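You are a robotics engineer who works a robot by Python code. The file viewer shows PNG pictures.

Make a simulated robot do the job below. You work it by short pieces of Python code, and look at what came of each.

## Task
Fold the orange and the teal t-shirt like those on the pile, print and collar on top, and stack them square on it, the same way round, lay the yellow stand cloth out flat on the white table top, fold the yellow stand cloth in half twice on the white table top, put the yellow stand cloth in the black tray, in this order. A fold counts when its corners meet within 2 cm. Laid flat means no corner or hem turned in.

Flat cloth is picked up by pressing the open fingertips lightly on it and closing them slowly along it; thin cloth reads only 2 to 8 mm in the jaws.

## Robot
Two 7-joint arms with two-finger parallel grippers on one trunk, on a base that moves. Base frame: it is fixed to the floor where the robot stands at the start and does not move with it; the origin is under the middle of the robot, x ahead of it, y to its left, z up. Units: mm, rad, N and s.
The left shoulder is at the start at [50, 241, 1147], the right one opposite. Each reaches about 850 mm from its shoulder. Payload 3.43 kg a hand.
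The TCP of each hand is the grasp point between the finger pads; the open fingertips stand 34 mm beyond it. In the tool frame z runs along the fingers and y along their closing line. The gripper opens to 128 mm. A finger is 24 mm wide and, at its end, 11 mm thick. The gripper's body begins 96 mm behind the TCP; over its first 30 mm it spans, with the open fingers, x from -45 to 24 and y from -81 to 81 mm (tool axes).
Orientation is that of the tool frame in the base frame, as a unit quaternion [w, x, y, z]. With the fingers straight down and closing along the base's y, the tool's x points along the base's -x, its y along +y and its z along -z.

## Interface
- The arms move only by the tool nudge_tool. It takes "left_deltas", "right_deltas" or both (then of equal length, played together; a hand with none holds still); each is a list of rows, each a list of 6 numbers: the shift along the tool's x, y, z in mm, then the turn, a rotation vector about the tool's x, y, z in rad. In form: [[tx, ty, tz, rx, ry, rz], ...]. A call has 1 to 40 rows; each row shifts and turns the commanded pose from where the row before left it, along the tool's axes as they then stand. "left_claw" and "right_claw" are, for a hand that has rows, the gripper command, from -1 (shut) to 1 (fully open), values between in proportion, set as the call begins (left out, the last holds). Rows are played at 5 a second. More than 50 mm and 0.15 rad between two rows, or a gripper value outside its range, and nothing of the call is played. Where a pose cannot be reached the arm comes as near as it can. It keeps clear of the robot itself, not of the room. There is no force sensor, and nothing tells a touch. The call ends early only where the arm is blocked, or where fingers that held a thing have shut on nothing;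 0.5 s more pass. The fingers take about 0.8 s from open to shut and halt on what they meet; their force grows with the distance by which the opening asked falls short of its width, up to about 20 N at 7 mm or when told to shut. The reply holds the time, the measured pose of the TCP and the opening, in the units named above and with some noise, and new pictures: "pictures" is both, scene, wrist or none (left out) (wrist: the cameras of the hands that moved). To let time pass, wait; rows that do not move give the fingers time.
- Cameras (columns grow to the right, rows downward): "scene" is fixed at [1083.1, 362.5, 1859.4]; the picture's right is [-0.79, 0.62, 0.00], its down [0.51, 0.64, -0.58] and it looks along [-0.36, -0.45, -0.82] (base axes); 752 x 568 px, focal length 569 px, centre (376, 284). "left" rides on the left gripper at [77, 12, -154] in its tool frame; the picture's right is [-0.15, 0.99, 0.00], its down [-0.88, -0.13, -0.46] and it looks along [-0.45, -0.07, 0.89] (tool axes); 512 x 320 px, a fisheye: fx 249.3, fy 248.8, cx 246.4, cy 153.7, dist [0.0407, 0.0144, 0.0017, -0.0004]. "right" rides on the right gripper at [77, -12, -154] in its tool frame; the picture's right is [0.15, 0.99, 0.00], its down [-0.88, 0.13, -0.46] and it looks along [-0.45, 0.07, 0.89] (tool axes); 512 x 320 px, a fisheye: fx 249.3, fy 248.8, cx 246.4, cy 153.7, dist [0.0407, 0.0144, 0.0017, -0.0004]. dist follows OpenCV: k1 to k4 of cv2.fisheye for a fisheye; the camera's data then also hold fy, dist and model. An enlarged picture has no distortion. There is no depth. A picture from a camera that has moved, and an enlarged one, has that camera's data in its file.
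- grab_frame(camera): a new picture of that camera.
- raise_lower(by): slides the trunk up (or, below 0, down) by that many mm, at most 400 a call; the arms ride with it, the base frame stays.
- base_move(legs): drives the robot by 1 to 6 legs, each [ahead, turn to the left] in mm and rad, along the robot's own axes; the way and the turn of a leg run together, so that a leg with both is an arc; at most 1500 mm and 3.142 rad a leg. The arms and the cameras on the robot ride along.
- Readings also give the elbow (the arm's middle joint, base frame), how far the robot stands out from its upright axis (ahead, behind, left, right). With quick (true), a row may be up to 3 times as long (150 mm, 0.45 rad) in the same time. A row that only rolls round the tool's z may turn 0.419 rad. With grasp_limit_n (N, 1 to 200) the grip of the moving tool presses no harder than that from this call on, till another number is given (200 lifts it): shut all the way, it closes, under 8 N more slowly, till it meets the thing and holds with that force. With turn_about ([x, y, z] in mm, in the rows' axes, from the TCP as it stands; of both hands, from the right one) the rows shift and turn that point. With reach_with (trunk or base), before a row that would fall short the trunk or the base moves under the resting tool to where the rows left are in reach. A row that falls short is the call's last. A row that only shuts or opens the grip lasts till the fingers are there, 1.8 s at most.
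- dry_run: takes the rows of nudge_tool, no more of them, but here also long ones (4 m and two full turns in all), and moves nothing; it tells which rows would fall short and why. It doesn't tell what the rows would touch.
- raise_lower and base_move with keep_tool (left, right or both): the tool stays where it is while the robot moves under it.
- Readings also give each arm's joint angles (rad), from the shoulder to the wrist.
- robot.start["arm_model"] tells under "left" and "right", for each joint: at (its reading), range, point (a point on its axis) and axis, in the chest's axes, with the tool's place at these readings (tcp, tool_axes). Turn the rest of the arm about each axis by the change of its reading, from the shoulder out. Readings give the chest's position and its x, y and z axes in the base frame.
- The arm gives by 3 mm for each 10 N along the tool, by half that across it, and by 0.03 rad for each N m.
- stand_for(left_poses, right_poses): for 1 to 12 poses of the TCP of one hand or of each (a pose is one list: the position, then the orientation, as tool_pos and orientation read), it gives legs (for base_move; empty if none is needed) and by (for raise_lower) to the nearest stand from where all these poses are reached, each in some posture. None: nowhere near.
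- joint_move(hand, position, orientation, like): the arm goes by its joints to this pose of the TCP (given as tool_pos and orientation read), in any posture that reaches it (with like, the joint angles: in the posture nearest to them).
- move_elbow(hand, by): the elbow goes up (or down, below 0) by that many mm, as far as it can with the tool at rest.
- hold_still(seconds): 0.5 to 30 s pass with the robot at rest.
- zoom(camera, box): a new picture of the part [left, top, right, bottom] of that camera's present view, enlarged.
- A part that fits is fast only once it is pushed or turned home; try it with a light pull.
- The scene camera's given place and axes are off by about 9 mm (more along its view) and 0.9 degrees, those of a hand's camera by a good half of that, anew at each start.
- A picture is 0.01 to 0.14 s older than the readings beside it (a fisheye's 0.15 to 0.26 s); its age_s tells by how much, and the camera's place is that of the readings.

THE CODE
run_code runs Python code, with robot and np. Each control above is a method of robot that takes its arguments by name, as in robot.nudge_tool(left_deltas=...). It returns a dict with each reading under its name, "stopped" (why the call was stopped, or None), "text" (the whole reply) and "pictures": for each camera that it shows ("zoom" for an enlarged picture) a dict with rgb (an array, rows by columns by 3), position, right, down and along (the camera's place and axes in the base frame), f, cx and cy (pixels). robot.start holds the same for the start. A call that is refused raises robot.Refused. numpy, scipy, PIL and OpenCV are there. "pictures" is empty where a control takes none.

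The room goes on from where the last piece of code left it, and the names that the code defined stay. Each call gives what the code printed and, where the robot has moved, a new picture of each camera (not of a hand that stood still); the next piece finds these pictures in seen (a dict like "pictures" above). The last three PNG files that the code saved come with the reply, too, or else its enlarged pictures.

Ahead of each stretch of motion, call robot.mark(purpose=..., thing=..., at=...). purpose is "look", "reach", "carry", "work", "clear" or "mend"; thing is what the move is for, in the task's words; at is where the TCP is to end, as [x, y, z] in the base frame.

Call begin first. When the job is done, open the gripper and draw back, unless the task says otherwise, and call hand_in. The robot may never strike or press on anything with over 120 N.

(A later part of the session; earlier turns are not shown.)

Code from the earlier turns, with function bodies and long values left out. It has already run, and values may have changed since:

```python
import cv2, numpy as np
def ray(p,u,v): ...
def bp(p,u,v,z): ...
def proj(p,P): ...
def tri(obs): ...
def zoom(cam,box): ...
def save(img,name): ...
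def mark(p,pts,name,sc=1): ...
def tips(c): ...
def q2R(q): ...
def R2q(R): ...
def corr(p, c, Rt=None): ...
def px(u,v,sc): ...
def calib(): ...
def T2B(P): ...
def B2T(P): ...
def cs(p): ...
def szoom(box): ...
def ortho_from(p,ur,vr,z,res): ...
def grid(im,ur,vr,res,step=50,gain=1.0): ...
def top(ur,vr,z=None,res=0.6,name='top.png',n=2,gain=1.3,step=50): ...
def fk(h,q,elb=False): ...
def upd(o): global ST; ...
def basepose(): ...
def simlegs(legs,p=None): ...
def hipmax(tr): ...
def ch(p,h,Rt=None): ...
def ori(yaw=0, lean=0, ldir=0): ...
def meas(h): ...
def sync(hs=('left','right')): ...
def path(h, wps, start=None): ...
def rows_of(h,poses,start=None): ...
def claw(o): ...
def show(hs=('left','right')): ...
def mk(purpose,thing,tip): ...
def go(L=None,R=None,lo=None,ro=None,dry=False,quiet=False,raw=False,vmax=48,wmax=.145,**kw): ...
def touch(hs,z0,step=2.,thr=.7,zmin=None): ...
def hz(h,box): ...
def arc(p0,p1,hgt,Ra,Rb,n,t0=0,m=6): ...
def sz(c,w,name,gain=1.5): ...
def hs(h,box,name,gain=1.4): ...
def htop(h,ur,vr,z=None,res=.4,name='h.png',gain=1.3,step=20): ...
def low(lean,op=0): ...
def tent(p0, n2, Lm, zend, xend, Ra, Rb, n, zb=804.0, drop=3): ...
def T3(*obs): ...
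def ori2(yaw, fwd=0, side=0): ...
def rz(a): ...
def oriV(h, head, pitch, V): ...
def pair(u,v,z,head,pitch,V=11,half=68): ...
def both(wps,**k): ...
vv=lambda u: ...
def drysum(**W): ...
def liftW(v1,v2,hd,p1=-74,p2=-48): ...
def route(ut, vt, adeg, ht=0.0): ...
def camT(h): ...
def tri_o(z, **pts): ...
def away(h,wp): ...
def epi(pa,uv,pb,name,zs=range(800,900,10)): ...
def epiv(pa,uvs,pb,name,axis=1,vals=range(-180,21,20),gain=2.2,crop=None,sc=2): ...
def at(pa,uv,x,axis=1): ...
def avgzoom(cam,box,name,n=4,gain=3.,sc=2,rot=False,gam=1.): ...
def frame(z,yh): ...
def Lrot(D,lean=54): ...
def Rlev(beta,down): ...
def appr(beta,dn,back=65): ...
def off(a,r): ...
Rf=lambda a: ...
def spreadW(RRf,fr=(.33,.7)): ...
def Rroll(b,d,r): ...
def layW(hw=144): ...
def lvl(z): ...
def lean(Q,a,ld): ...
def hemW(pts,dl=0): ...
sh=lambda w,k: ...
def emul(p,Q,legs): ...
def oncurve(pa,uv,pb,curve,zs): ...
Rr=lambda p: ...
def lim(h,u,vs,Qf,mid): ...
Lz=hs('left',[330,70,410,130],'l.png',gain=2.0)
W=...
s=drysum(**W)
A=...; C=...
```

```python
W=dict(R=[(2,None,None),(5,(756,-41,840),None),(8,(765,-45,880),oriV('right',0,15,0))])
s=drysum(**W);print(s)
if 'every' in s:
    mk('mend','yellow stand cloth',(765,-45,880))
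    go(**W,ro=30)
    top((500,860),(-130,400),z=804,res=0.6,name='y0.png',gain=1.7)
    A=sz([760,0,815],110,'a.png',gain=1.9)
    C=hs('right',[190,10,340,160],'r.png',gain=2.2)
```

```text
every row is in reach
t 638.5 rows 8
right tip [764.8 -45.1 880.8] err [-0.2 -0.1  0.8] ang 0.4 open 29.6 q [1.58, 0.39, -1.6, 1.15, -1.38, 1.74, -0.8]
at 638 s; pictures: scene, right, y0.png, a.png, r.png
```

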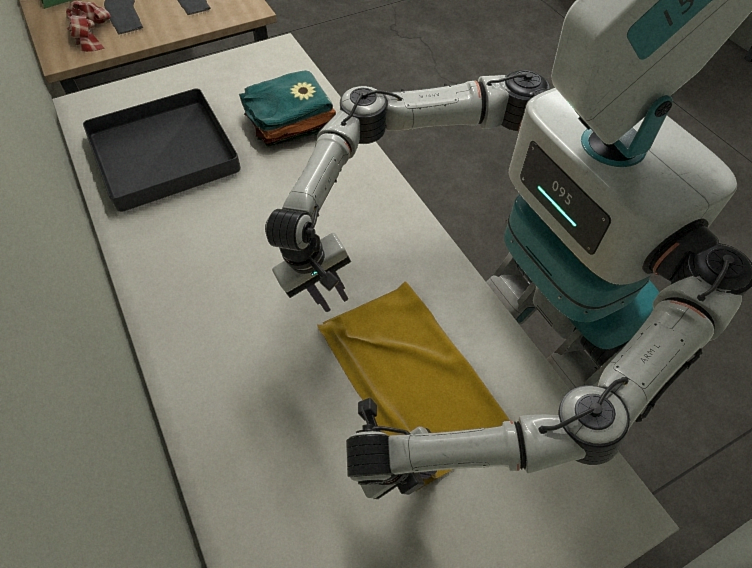

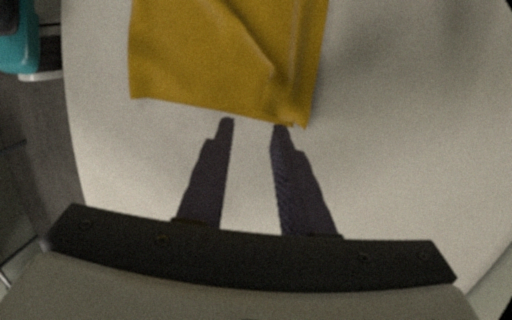

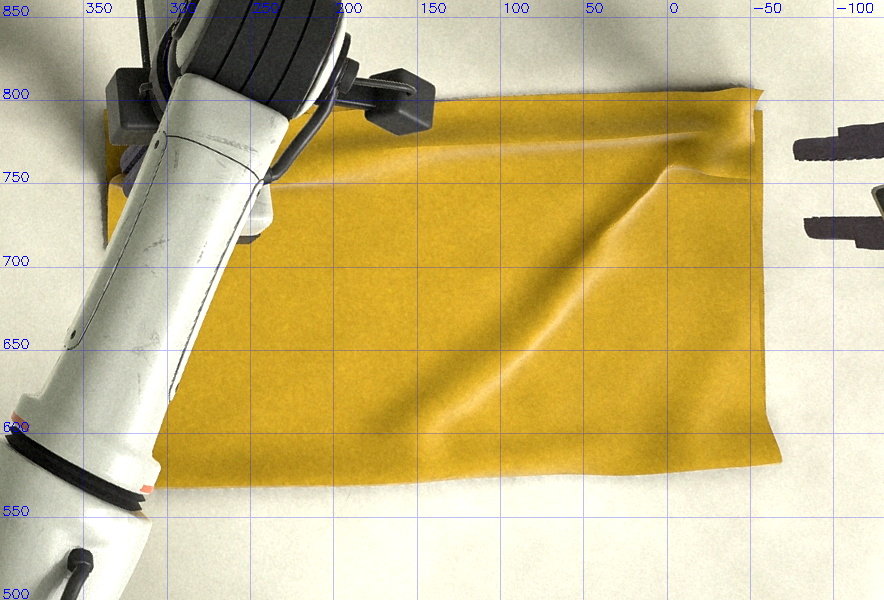

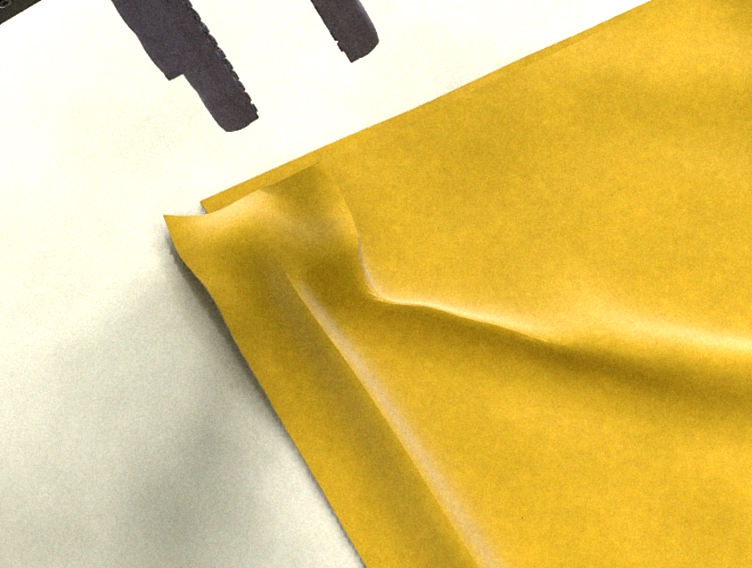

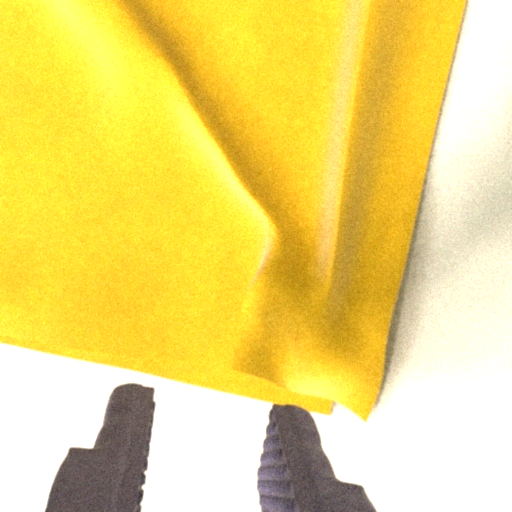

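```python
print('top corner',T3((A,163,214),(C,366,420)))
print('bottom corner',T3((A,201,202),(C,332,414)))
print('pleat',T3((A,317,163),(C,233,369)))
Cc=[(366,420),(381,390),(386,350),(398,300),(420,200),(445,100),(467,0)]
for uv in [(172,240),(185,265),(207,292),(235,340),(280,420),(330,510)]:
    a=oncurve(A,uv,C,Cc,np.arange(795,850,.25));print(uv,round(a[0],1),a[1].round(1))
Cc=[(366,420),(340,403),(300,392),(270,381),(233,369)]
for uv in [(190,216),(215,211),(245,195),(280,181)]:
    a=oncurve(A,uv,C,Cc,np.arange(795,850,.25));print('side',uv,round(a[0],1),a[1].round(1))
```

```text
top corner (array([806.7, -55.4, 808.6]), [np.float64(0.1), np.float64(0.1)])
bottom corner (array([794. , -57.2, 803.8]), [np.float64(0.8), np.float64(0.8)])
pleat (array([758.2, -45. , 817.3]), [np.float64(0.3), np.float64(0.3)])
(172, 240) 0.2 [808.7 -43.7 812. ]
(185, 265) 0.1 [808.1 -36.3 807.5]
(207, 292) 0.1 [806.9 -22.4 811.5]
(235, 340) 0.2 [806.3  -3.8 810.8]
(280, 420) 0.2 [805.2  24.8 806.5]
(330, 510) 0.3 [804.4  56.9 803. ]
side (190, 216) 0.2 [798.5 -54.  803. ]
side (215, 211) 0.2 [790.2 -53.8 800. ]
side (245, 195) 0.1 [780.7 -51.4 806. ]
side (280, 181) 0.3 [769.9 -48.4 810.5]
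at 638 s; pictures: none, as the robot has not moved
```

```python
Qp=oriV('right',0,5,0)
W=dict(R=[(5,(800,-41,830),Qp),(8,(800,-41,804.5),None)])
s=drysum(**W);print(s)
if 'every' in s:
    mk('mend','yellow stand cloth',(800,-41,805))
    go(**W,ro=23)
    A=sz([790,-30,815],70,'a.png',gain=1.9)
    C=hs('right',[205,80,305,180],'r.png',gain=2.2)
```

```text
every row is in reach
t 640.4 rows 8
right tip [800.  -41.3 804.8] err [-0.  -0.3  0.3] ang 0.2 open 22.8 q [1.48, 0.39, -1.65, 1.18, -1.55, 1.49, -0.79]
at 640 s; pictures: scene, right, a.png, r.png
```

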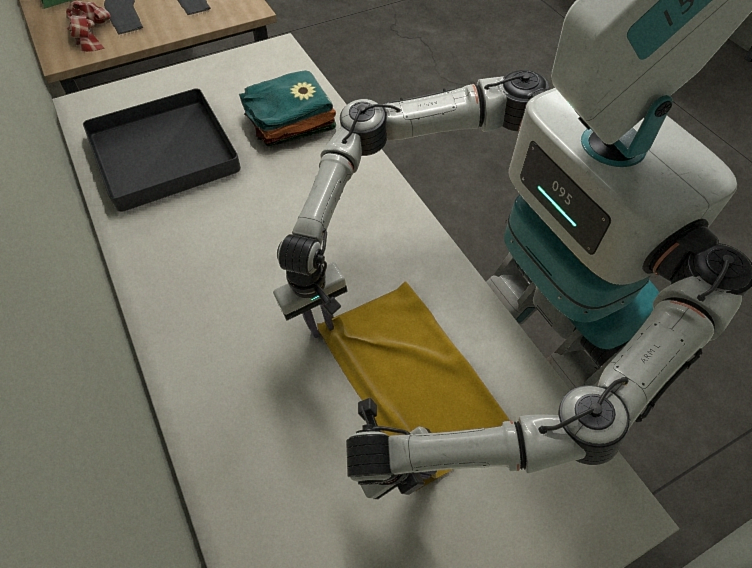

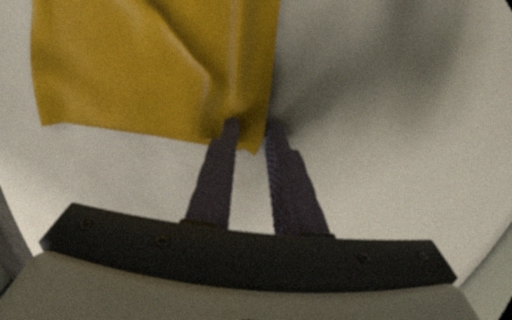

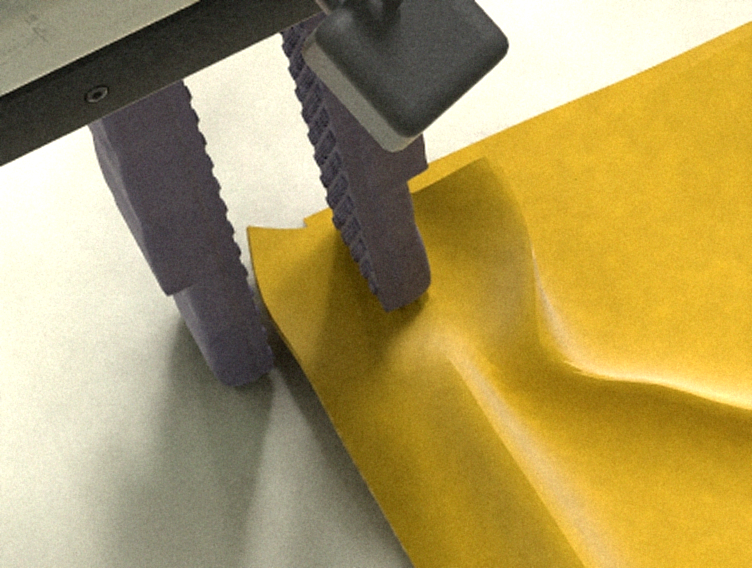

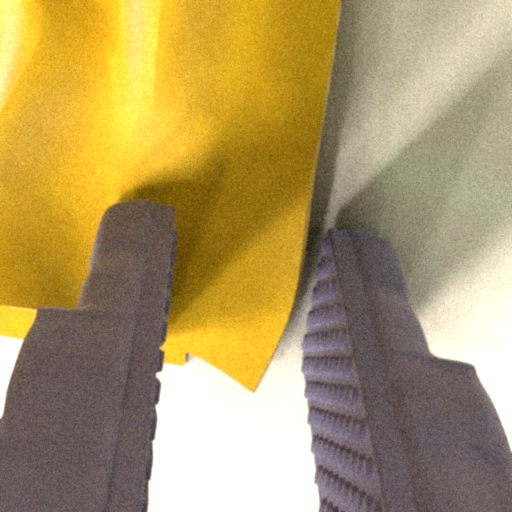

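```python
go(R=[(2,(801,-41,803.8),None),(6,None,None)],ro=0,grasp_limit_n=6)
A=sz([790,-30,815],70,'a.png',gain=1.9)
C=hs('right',[205,80,305,180],'r.png',gain=2.2)
```

```text
t 643.0 rows 6
right tip [800.7 -41.6 803.9] err [-0.3 -0.6  0.1] ang 0.2 open 2.0 q [1.47, 0.39, -1.65, 1.17, -1.55, 1.49, -0.8]
at 643 s; pictures: scene, right, a.png, r.png
```

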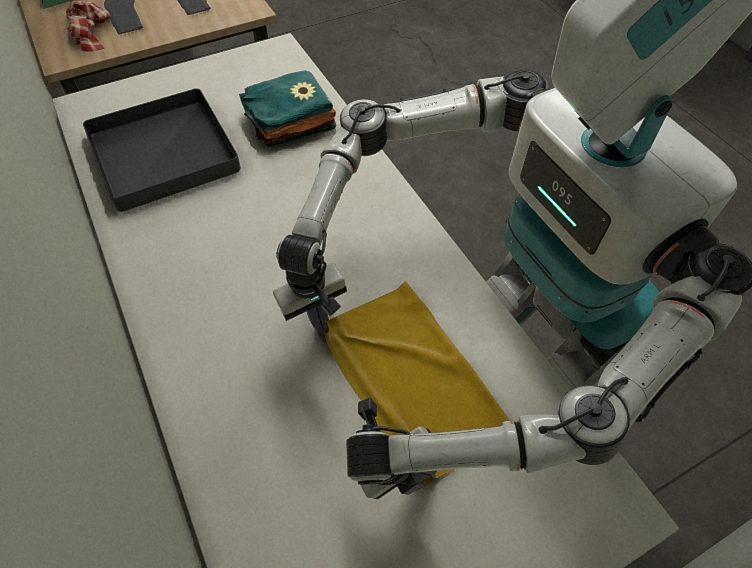

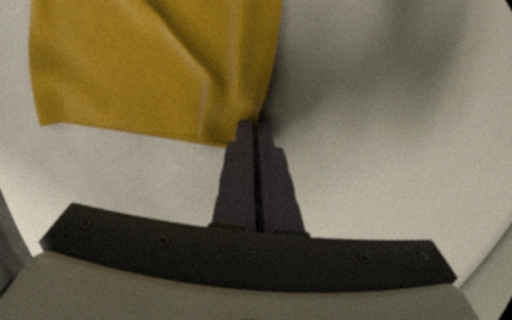

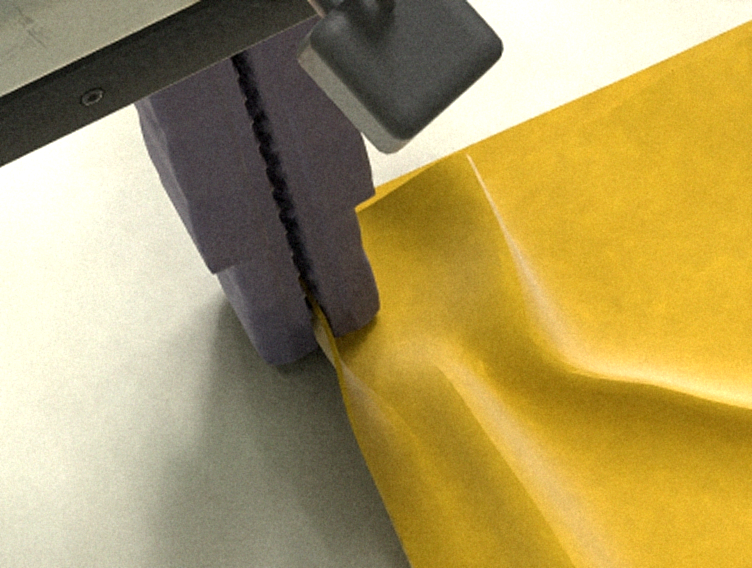

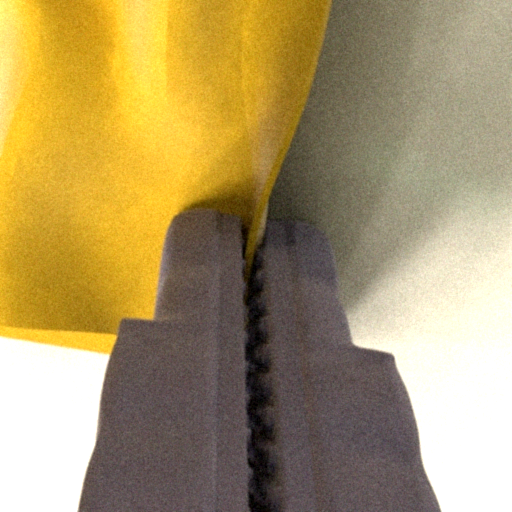

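```python
Ql=lambda p:oriV('left',0,p,0);Qr=lambda p:oriV('right',0,p,0)
W=dict(L=[(2,None,None),(5,(735,318,852),Ql(23)),(9,(668,318,925),Ql(17)),(14,(590,318,995),Ql(10)),(17,(556,318,1007),Ql(8))],
       R=[(2,None,None),(5,(765,-40,850),Qr(9)),(9,(690,-39,935),Qr(10)),(14,(597,-39,1015),Qr(9)),(17,(556,-39,1029),Qr(8))])
s=drysum(**W);print(s)
if 'every' in s:
    mk('mend','yellow stand cloth',(556,-39,1029))
    go(**W,lo=0,ro=0,grasp_limit_n=15)
    top((480,860),(-130,400),z=802,res=0.6,name='y0.png',gain=1.7)
    A=sz([600,130,880],330,'a.png',gain=1.8)
```

```text
every row is in reach
t 646.9 rows 17
left tip [ 556.1  317.7 1006.6] err [ 0.1 -0.3 -0.4] ang 0.4 open 2.4 q [1.9, 0.98, -1.46, 2.18, -1.05, 1.81, -0.28]
right tip [ 555.8  -40.  1028.3] err [-0.2 -1.  -0.7] ang 0.3 open 2.0 q [1.9, 0.72, -1.39, 2.1, -1.01, 1.79, -0.1]
at 648 s; pictures: scene, right, left, y0.png, a.png
```

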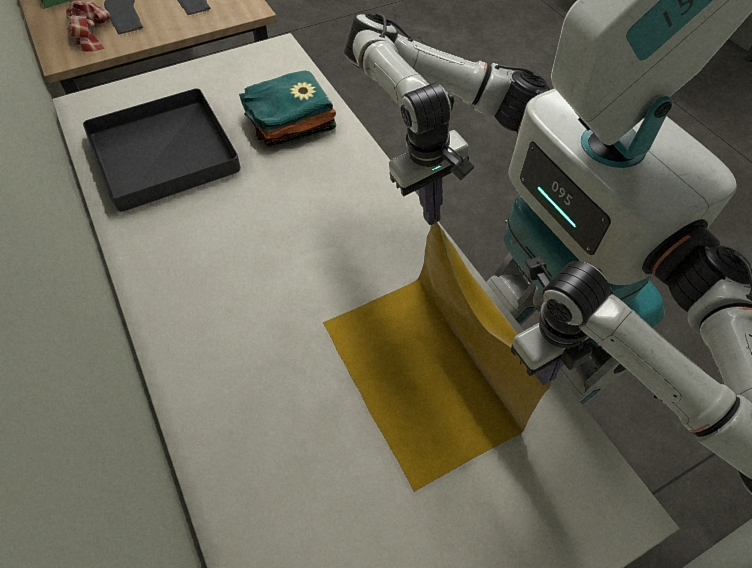

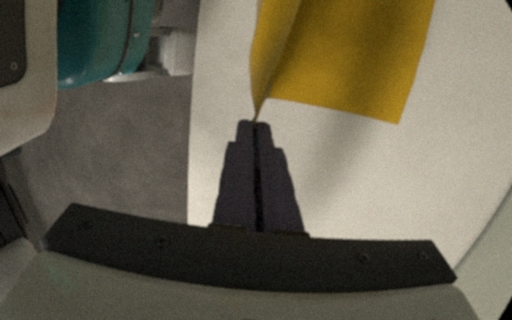

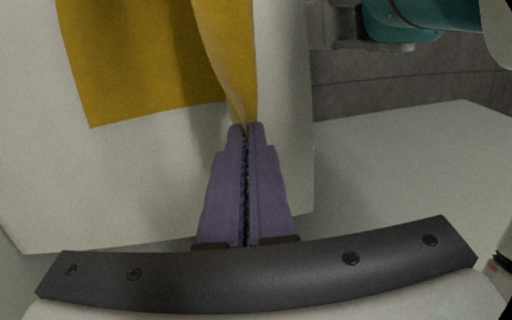

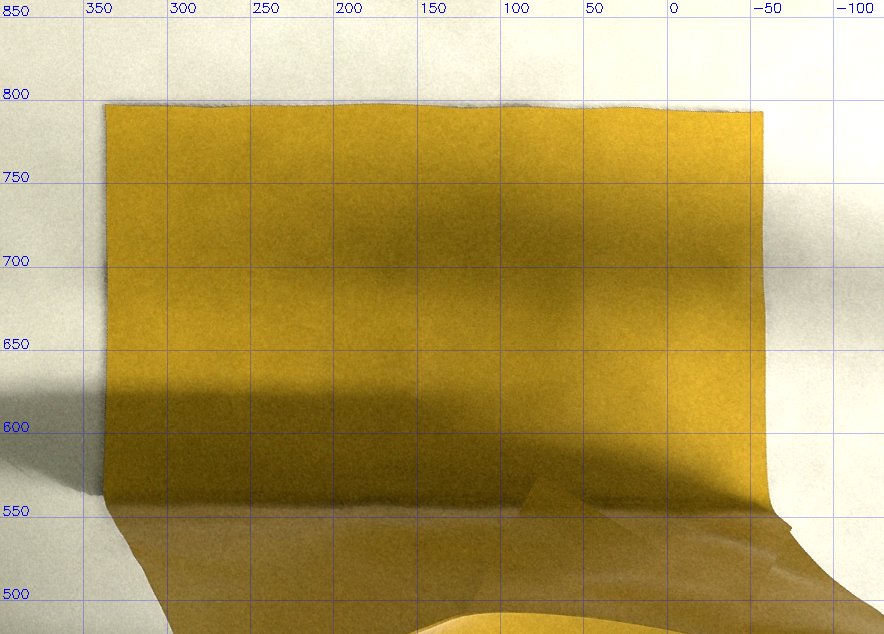

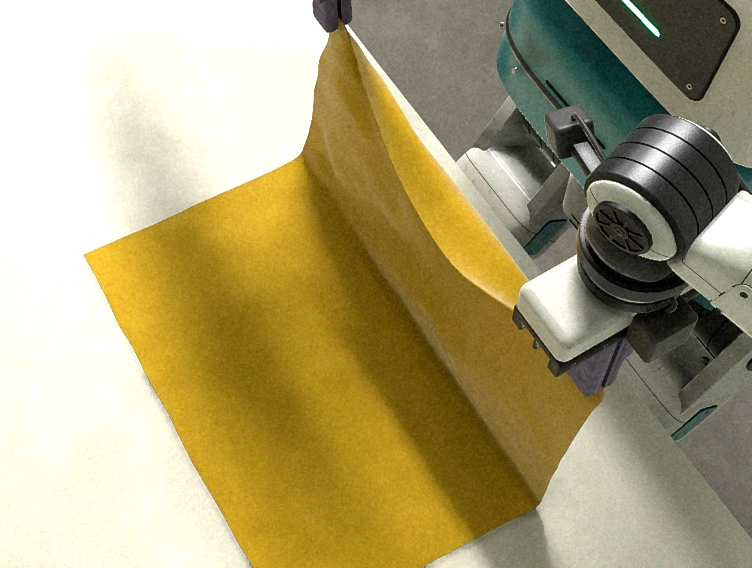

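```python
W=dict(L=[(4,(612,318,958),Ql(13)),(9,(685,318,888),Ql(20)),(13,(738,318,838),Ql(25)),(16,(758,318,820),Ql(26))],
       R=[(4,(620,-39.5,974),Qr(12)),(9,(700,-40,896),Qr(18)),(13,(757,-40.5,840),Qr(21)),(16,(777,-41,819),Qr(22))])
s=drysum(**W);print(s)
if 'every' in s:
    mk('work','yellow stand cloth',(777,-41,819))
    go(**W)
    top((500,860),(-130,400),z=804,res=0.6,name='y0.png',gain=1.7)
    htop('left',(520,840),(180,380),z=804,res=0.4,name='l.png',gain=1.9)
    htop('right',(520,840),(-110,90),z=804,res=0.4,name='r.png',gain=2.1)
```

```text
every row is in reach
t 651.9 rows 16
left tip [757.6 318.1 818.6] err [-0.4  0.1 -1.4] ang 0.5 open 2.4 q [1.47, 0.36, -1.69, 0.82, -1.33, 1.8, -1.09]
right tip [776.7 -41.  818.8] err [-0.3  0.  -0.2] ang 0.2 open 2.0 q [1.46, 0.2, -1.63, 0.74, -1.38, 1.76, -1.02]
at 652 s; pictures: scene, right, left, y0.png, l.png, r.png
```

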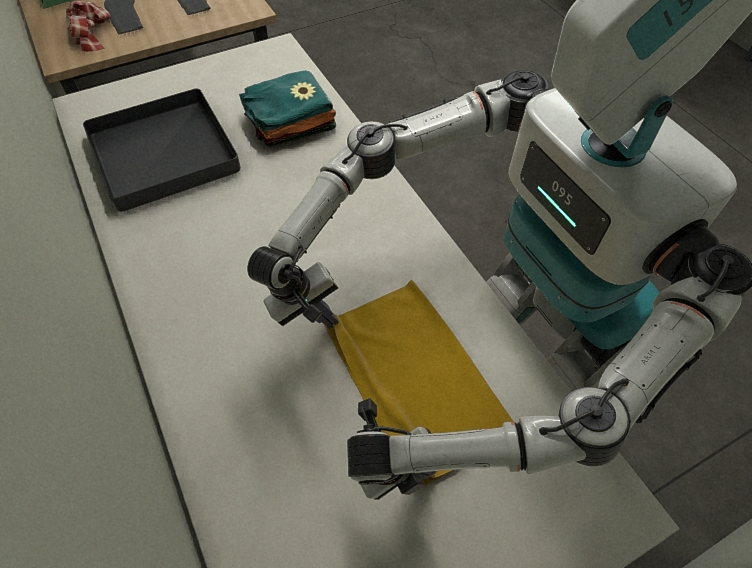

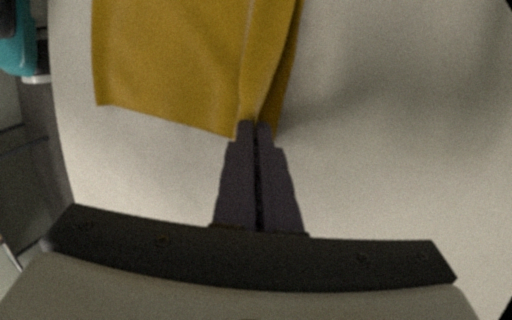

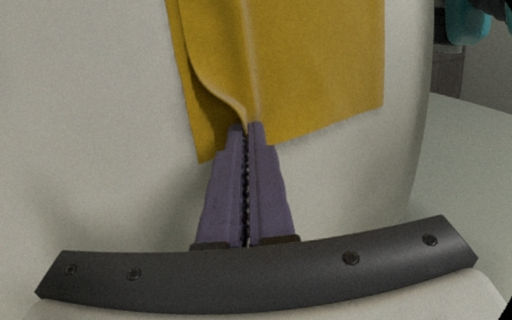

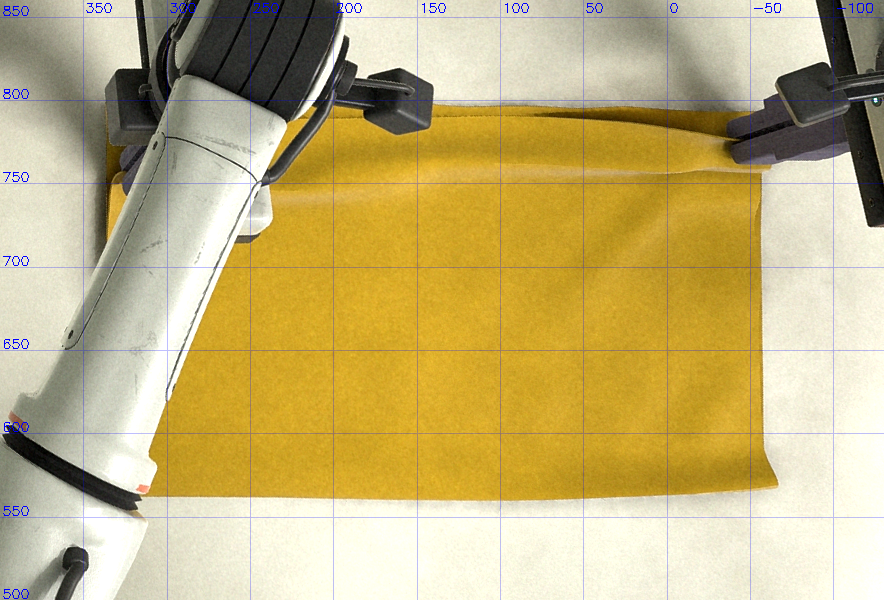

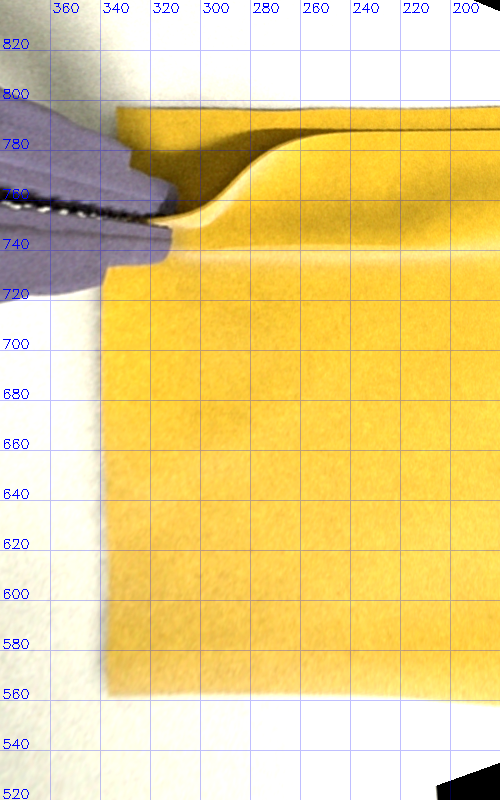

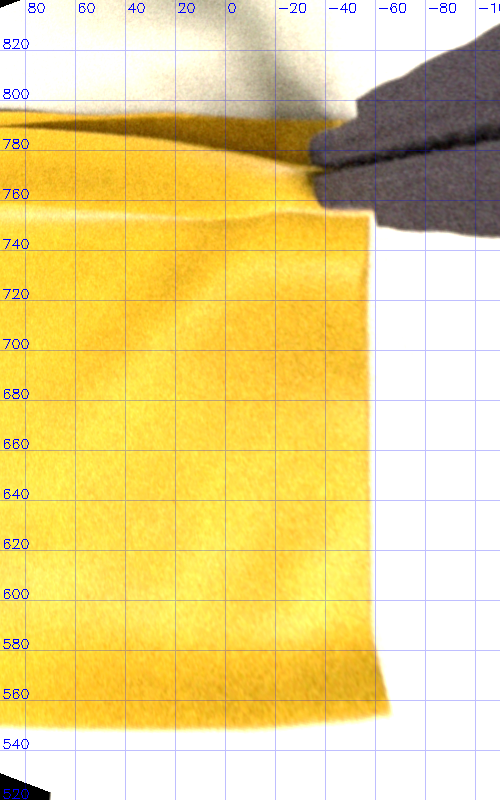

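```python
W=dict(L=[(2,None,None),(5,(774,318,842),None),(9,(780,315,905),Ql(12))],
       R=[(2,None,None),(5,(785,-41,840),Qr(20)),(9,(780,-45,895),ori(-65,8,0))])
s=drysum(**W);print(s)
if 'every' in s:
    mk('clear','yellow stand cloth',(780,315,905))
    go(**W,lo=32,ro=28)
    top((500,860),(-130,400),z=804,res=0.6,name='y0.png',gain=1.7)
    htop('left',(700,840),(250,380),z=804,res=0.25,name='l.png',gain=1.9)
    htop('right',(700,840),(-110,20),z=804,res=0.25,name='r.png',gain=2.1)
```

```text
every row is in reach
t 654.7 rows 9
left tip [780.1 315.1 904. ] err [ 0.1  0.1 -1. ] ang 0.2 open 32.6 q [1.65, 0.52, -1.63, 1.18, -1.37, 1.74, -0.9]
right tip [779.4 -45.9 895.6] err [-0.6 -0.9  0.6] ang 0.3 open 27.9 q [1.62, 0.44, -1.6, 1.25, -1.42, 1.68, -1.19]
at 655 s; pictures: scene, right, left, y0.png, l.png, r.png
```

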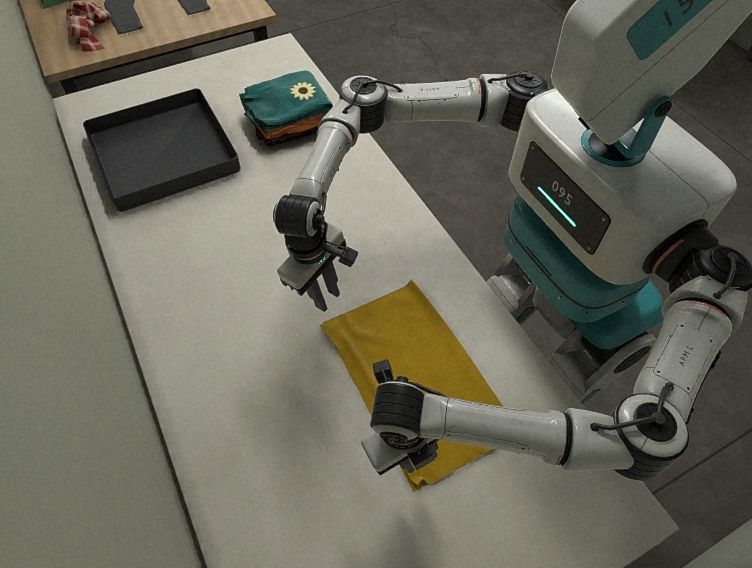

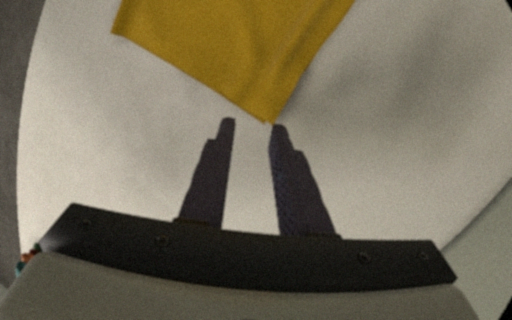

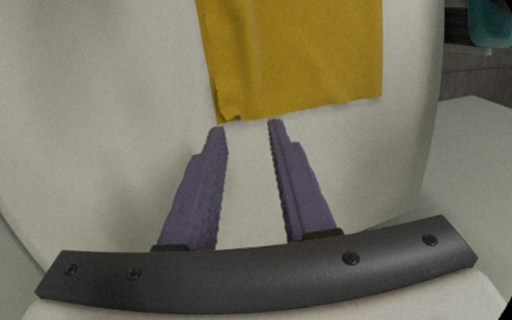

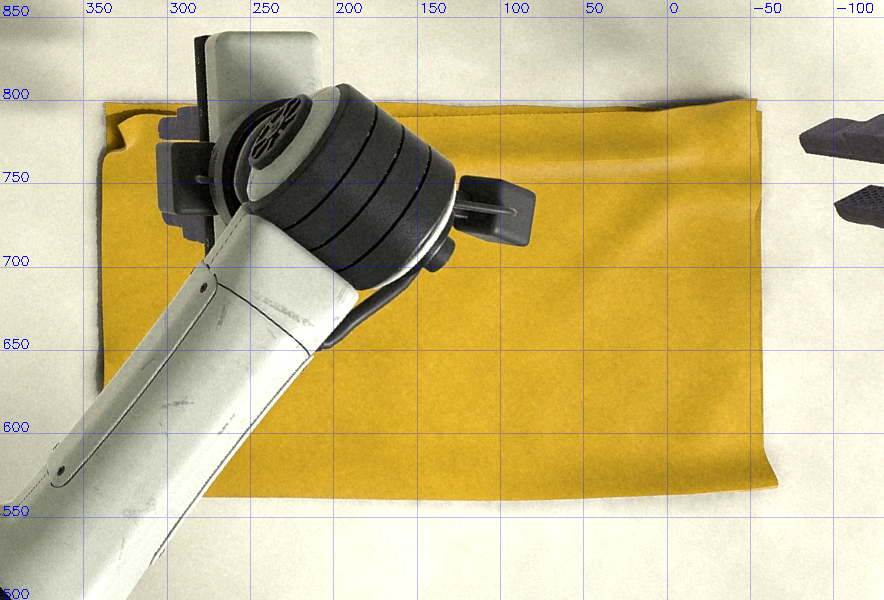

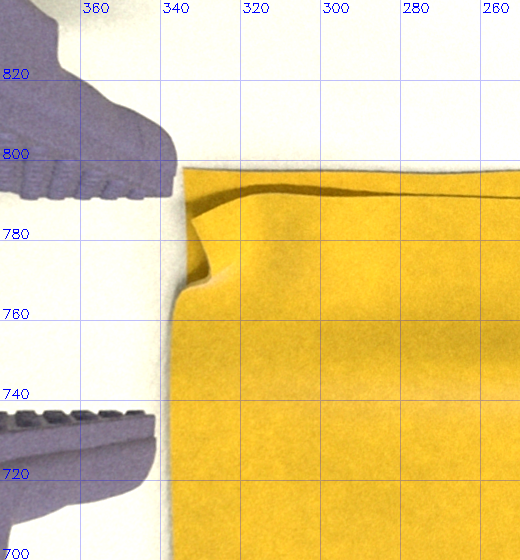

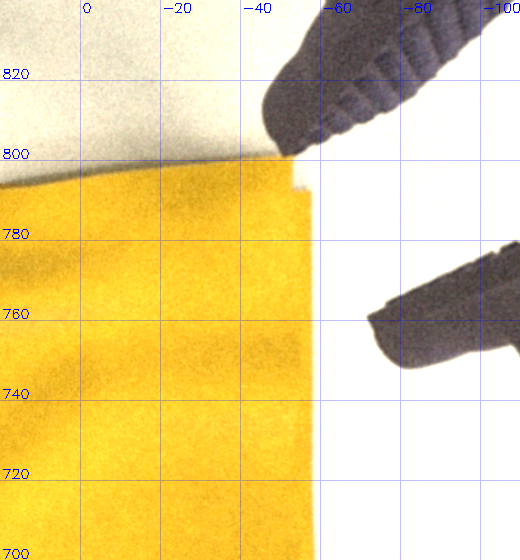

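```python
A=sz([780,325,808],50,'a.png',gain=1.9)
Lz=hs('left',[205,90,255,135],'l.png',gain=2.0)
```

```text
at 655 s; pictures: a.png, l.png
```

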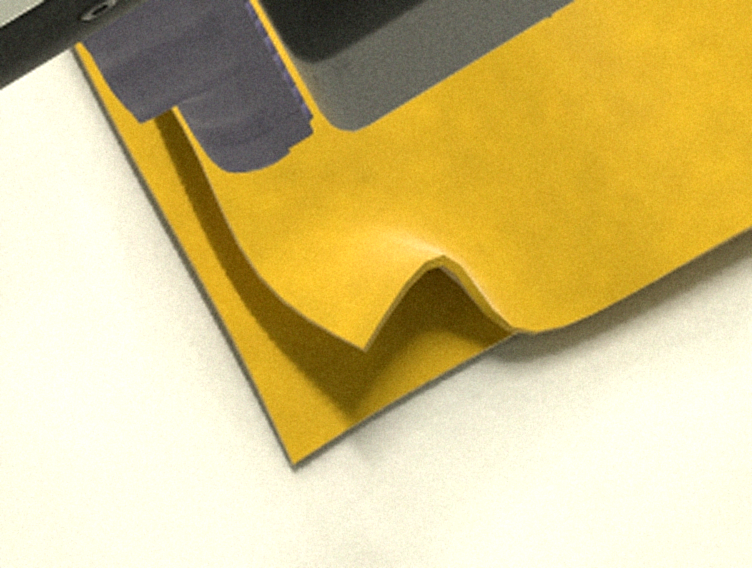

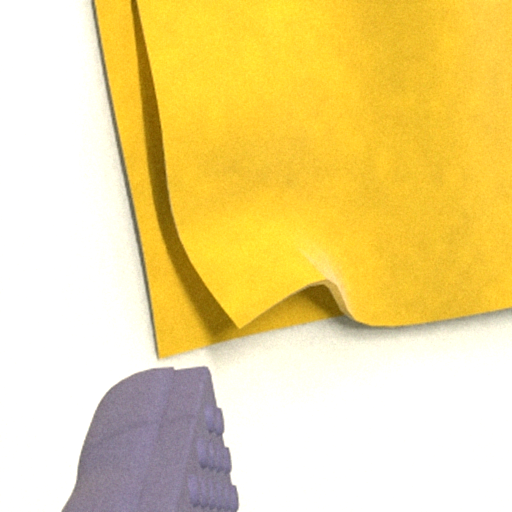

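```python
A2=sz([785,-45,808],50,'a2.png',gain=1.9)
C=hs('right',[240,85,295,135],'r.png',gain=2.2)
```

```text
at 655 s; pictures: a2.png, r.png
```

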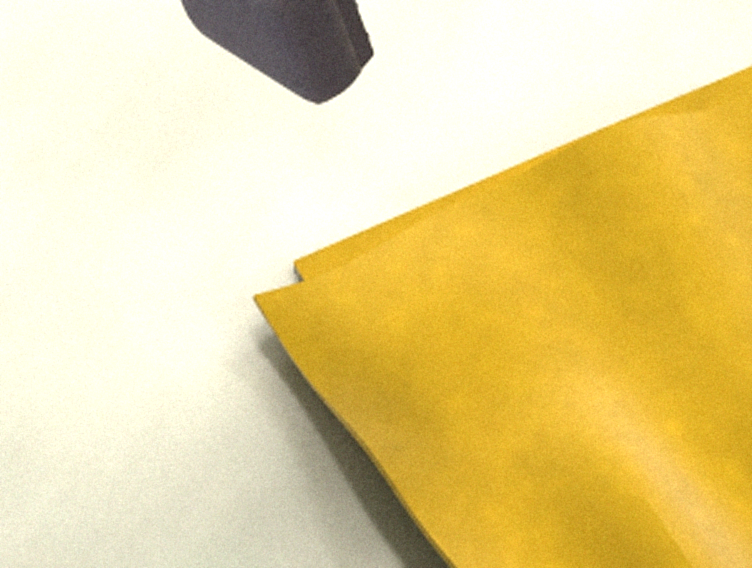

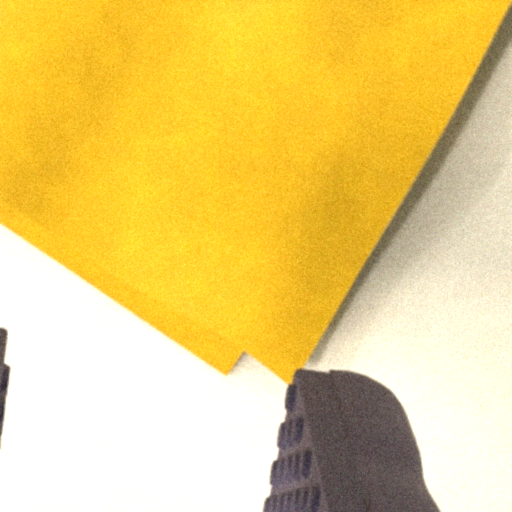

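```python
a=T3((A,365,349),(Lz,239,327))[0];b=T3((A,294,464),(Lz,160,358))[0];print(a,b,np.linalg.norm(a-b))
print('kink',T3((A,441,260),(Lz,323,282)))
a=T3((A2,254,296),(C,291,385))[0];b=T3((A2,294,261),(C,226,374))[0];print(a,b,np.linalg.norm(a-b))
```

```text
[785.4 330.9 807.8] [797.6 336.5 798.3] 16.50395163112108
kink (array([772. , 326.3, 808.5]), [np.float64(0.2), np.float64(0.2)])
[801.2 -52.6 806.2] [792.8 -58.2 801.2] 11.268482861094745
at 655 s; pictures: none, as the robot has not moved
```

```python
QR2=ori(0,6,270)
W=dict(L=[(5,(770,319,822),Ql(0)),(7,(771,321,814),None),(11,(776,332,803.5),None),(14,None,None),(18,(776,332,850),None)],
       R=[(10,(778,-42,850),QR2)])
s=drysum(**W);print(s)
if 'every' in s:
    mk('work','yellow stand cloth',(776,332,804))
    go(**W,lo=0,ro=38,grasp_limit_n=15)
    A=sz([780,325,808],50,'a.png',gain=1.9)
    Lz=hs('left',[205,80,285,150],'l.png',gain=2.0)
    htop('right',(720,830),(-100,10),z=803,res=0.22,name='r.png',gain=2.1)
```

```text
every row is in reach
t 658.7 rows 18
left tip [776.1 332.7 849.1] err [ 0.1  0.7 -0.9] ang 0.2 open 0.0 q [1.6, 0.72, -1.69, 1.52, -1.54, 1.47, -0.77]
right tip [778.1 -42.5 850.3] err [ 0.1 -0.5  0.3] ang 0.5 open 37.7 q [1.51, 0.59, -1.56, 1.49, -1.55, 1.46, -2.24]
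at 659 s; pictures: scene, right, left, a.png, l.png, r.png
```

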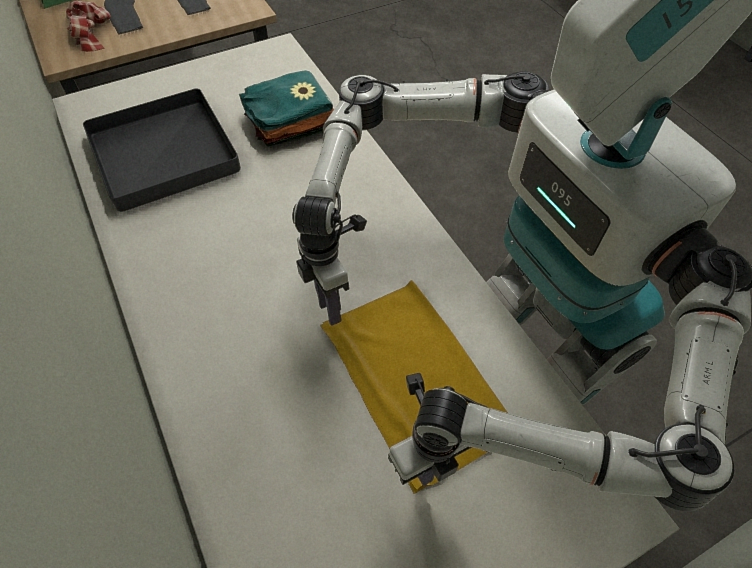

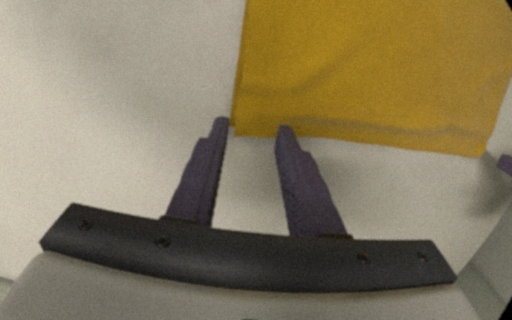

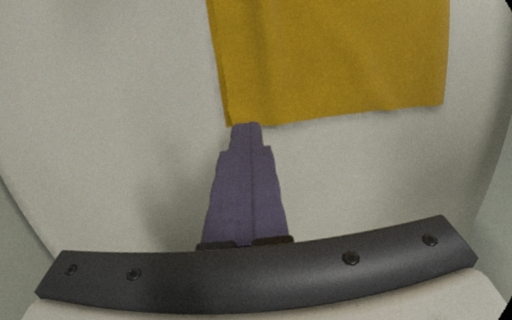

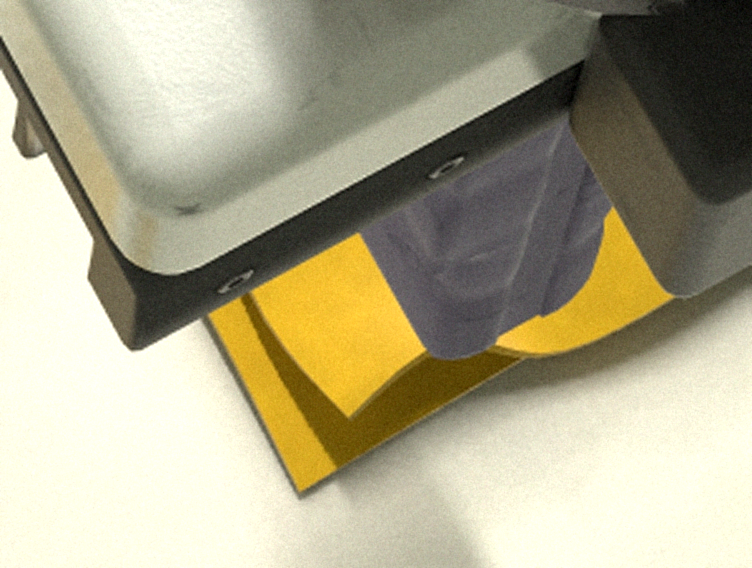

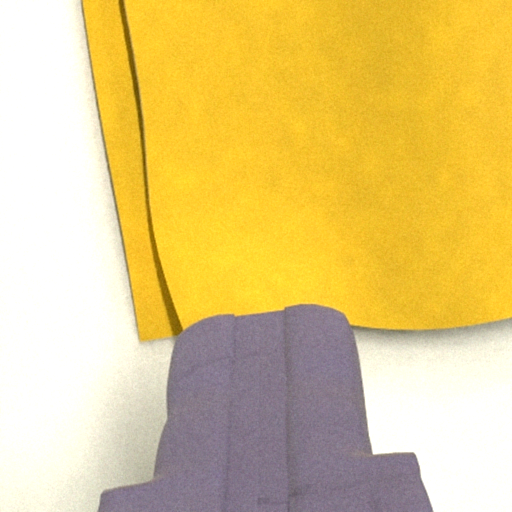

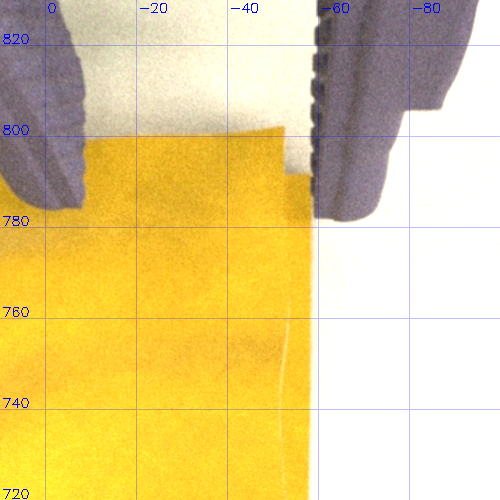

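```python
def P2(h,pitch,V=4): return oriV(h,90,pitch,V)
Lw=[(7,(660,230,885),ori(125,0,0)),(13,(590,60,870),ori(168,3,180)),(17,(586,-41,840),P2('left',0))]
Rw=[(17,(782,-41,840),P2('right',-6))]
print(drysum(L=Lw,R=Rw))
Lw2=Lw+[(20,(586,-41,803),None)];Rw2=Rw+[(20,(782,-41,803),None)]
print(drysum(L=Lw2,R=Rw2))
# fold: full tent without drag ends at v~305; with drag ends nearer
for ve,pe in ((200,0),(180,5),(160,10),(150,15)):
    Lw3=Lw2+[(26,(586,-20,960),P2('left',5)),(34,(586,ve,820),P2('left',pe))]
    Rw3=Rw2+[(26,(782,-20,960),P2('right',5)),(34,(782,ve,820),P2('right',pe))]
    print(ve,pe,drysum(L=Lw3,R=Rw3))
```

```text
every row is in reach
every row is in reach
200 0 right hand would fall short: row 34 (row 34: the arm would meet the robot's body; short by 9.0 mm and 0.017 rad
180 5 right hand would fall short: row 34 (row 34: the arm would meet the robot's body; short by 10.0 mm and 0.0 rad
160 10 right hand would fall short: row 33, 34 (row 33: the arm would meet the robot's body; short by 3.0 mm and 0.0 rad
150 15 right hand would fall short: row 33, 34 (row 33: the arm would meet the robot's body; short by 14.0 mm and 0.017 rad
at 659 s; pictures: scene
```

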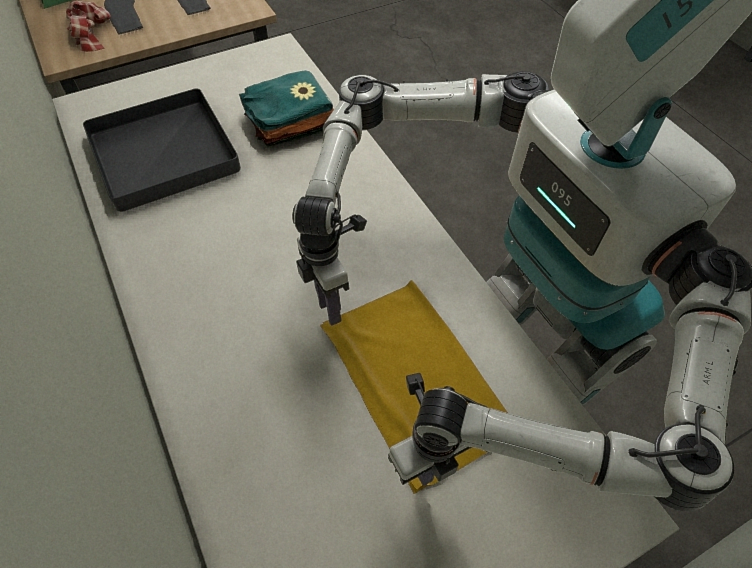

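```python
mk('reach','yellow stand cloth',(586,-41,840))
go(L=Lw,R=Rw,lo=38)
htop('left',(530,640),(-100,10),z=803,res=0.22,name='l.png',gain=1.9)
htop('right',(720,830),(-100,10),z=803,res=0.22,name='r.png',gain=2.1)
top((500,860),(-130,400),z=803,res=0.6,name='y0.png',gain=1.7)
```

```text
t 662.6 rows 17
left tip [586.1 -41.6 838.9] err [ 0.1 -0.6 -1.1] ang 0.6 open 38.1 q [1.58, -0.24, -1.71, 1.52, -1.61, 1.45, 1.77]
right tip [781.7 -41.8 840.3] err [-0.3 -0.8  0.3] ang 0.1 open 37.7 q [1.48, 0.53, -1.56, 1.36, -1.51, 1.49, -2.33]
at 663 s; pictures: scene, right, left, l.png, r.png, y0.png
```

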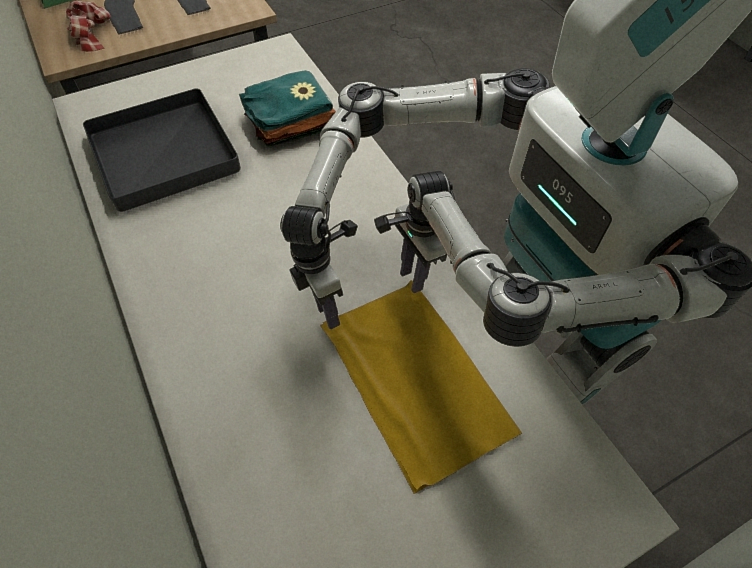

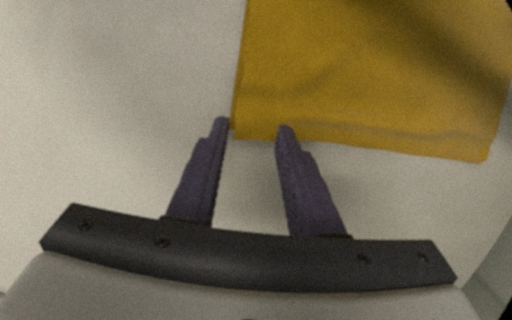

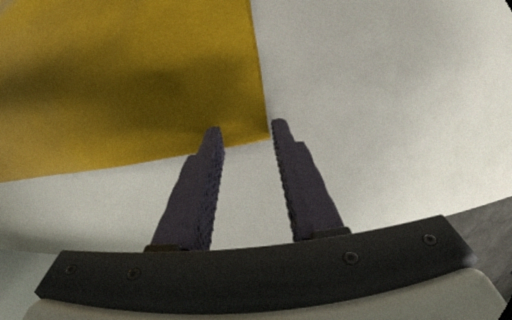

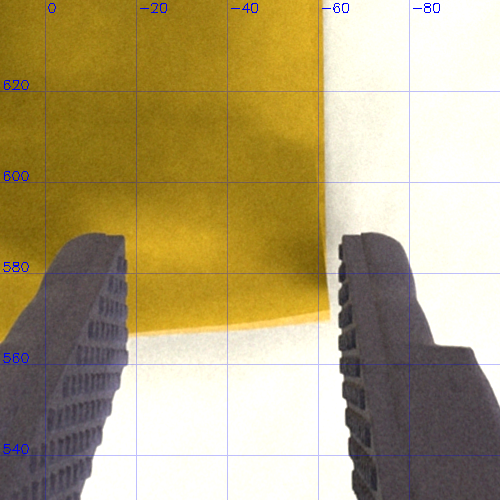

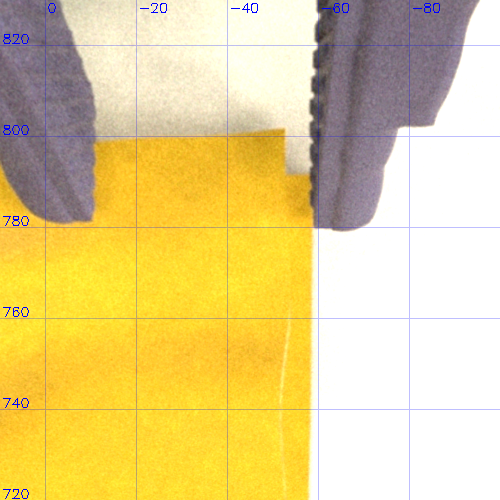

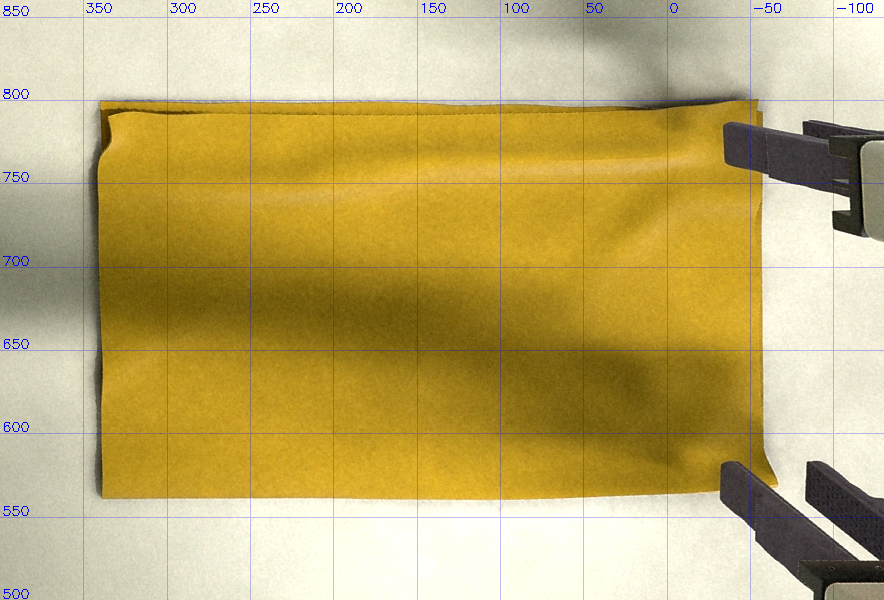

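```python
mk('reach','yellow stand cloth',(780,-42,803))
W=dict(L=[(5,(588,-43.5,802.8),P2('left',-2))],R=[(5,(780,-41.5,802.3),P2('right',-5))])
s=drysum(**W);print(s)
if 'every' in s:
    go(**W)
    Lz=hs('left',[195,80,305,180],'l.png',gain=1.9)
    C=hs('right',[200,80,310,180],'r.png',gain=2.0)
    A=sz([680,-40,810],170,'a.png',gain=1.8)
```

```text
every row is in reach
t 663.9 rows 5
left tip [588.5 -43.5 804.2] err [0.5 0.  1.4] ang 0.2 open 38.1 q [1.53, -0.28, -1.78, 1.45, -1.65, 1.42, 1.75]
right tip [780.5 -41.5 805.1] err [0.5 0.  2.8] ang 0.5 open 38.1 q [1.43, 0.52, -1.59, 1.35, -1.56, 1.43, -2.33]
at 664 s; pictures: scene, right, left, l.png, r.png, a.png
```

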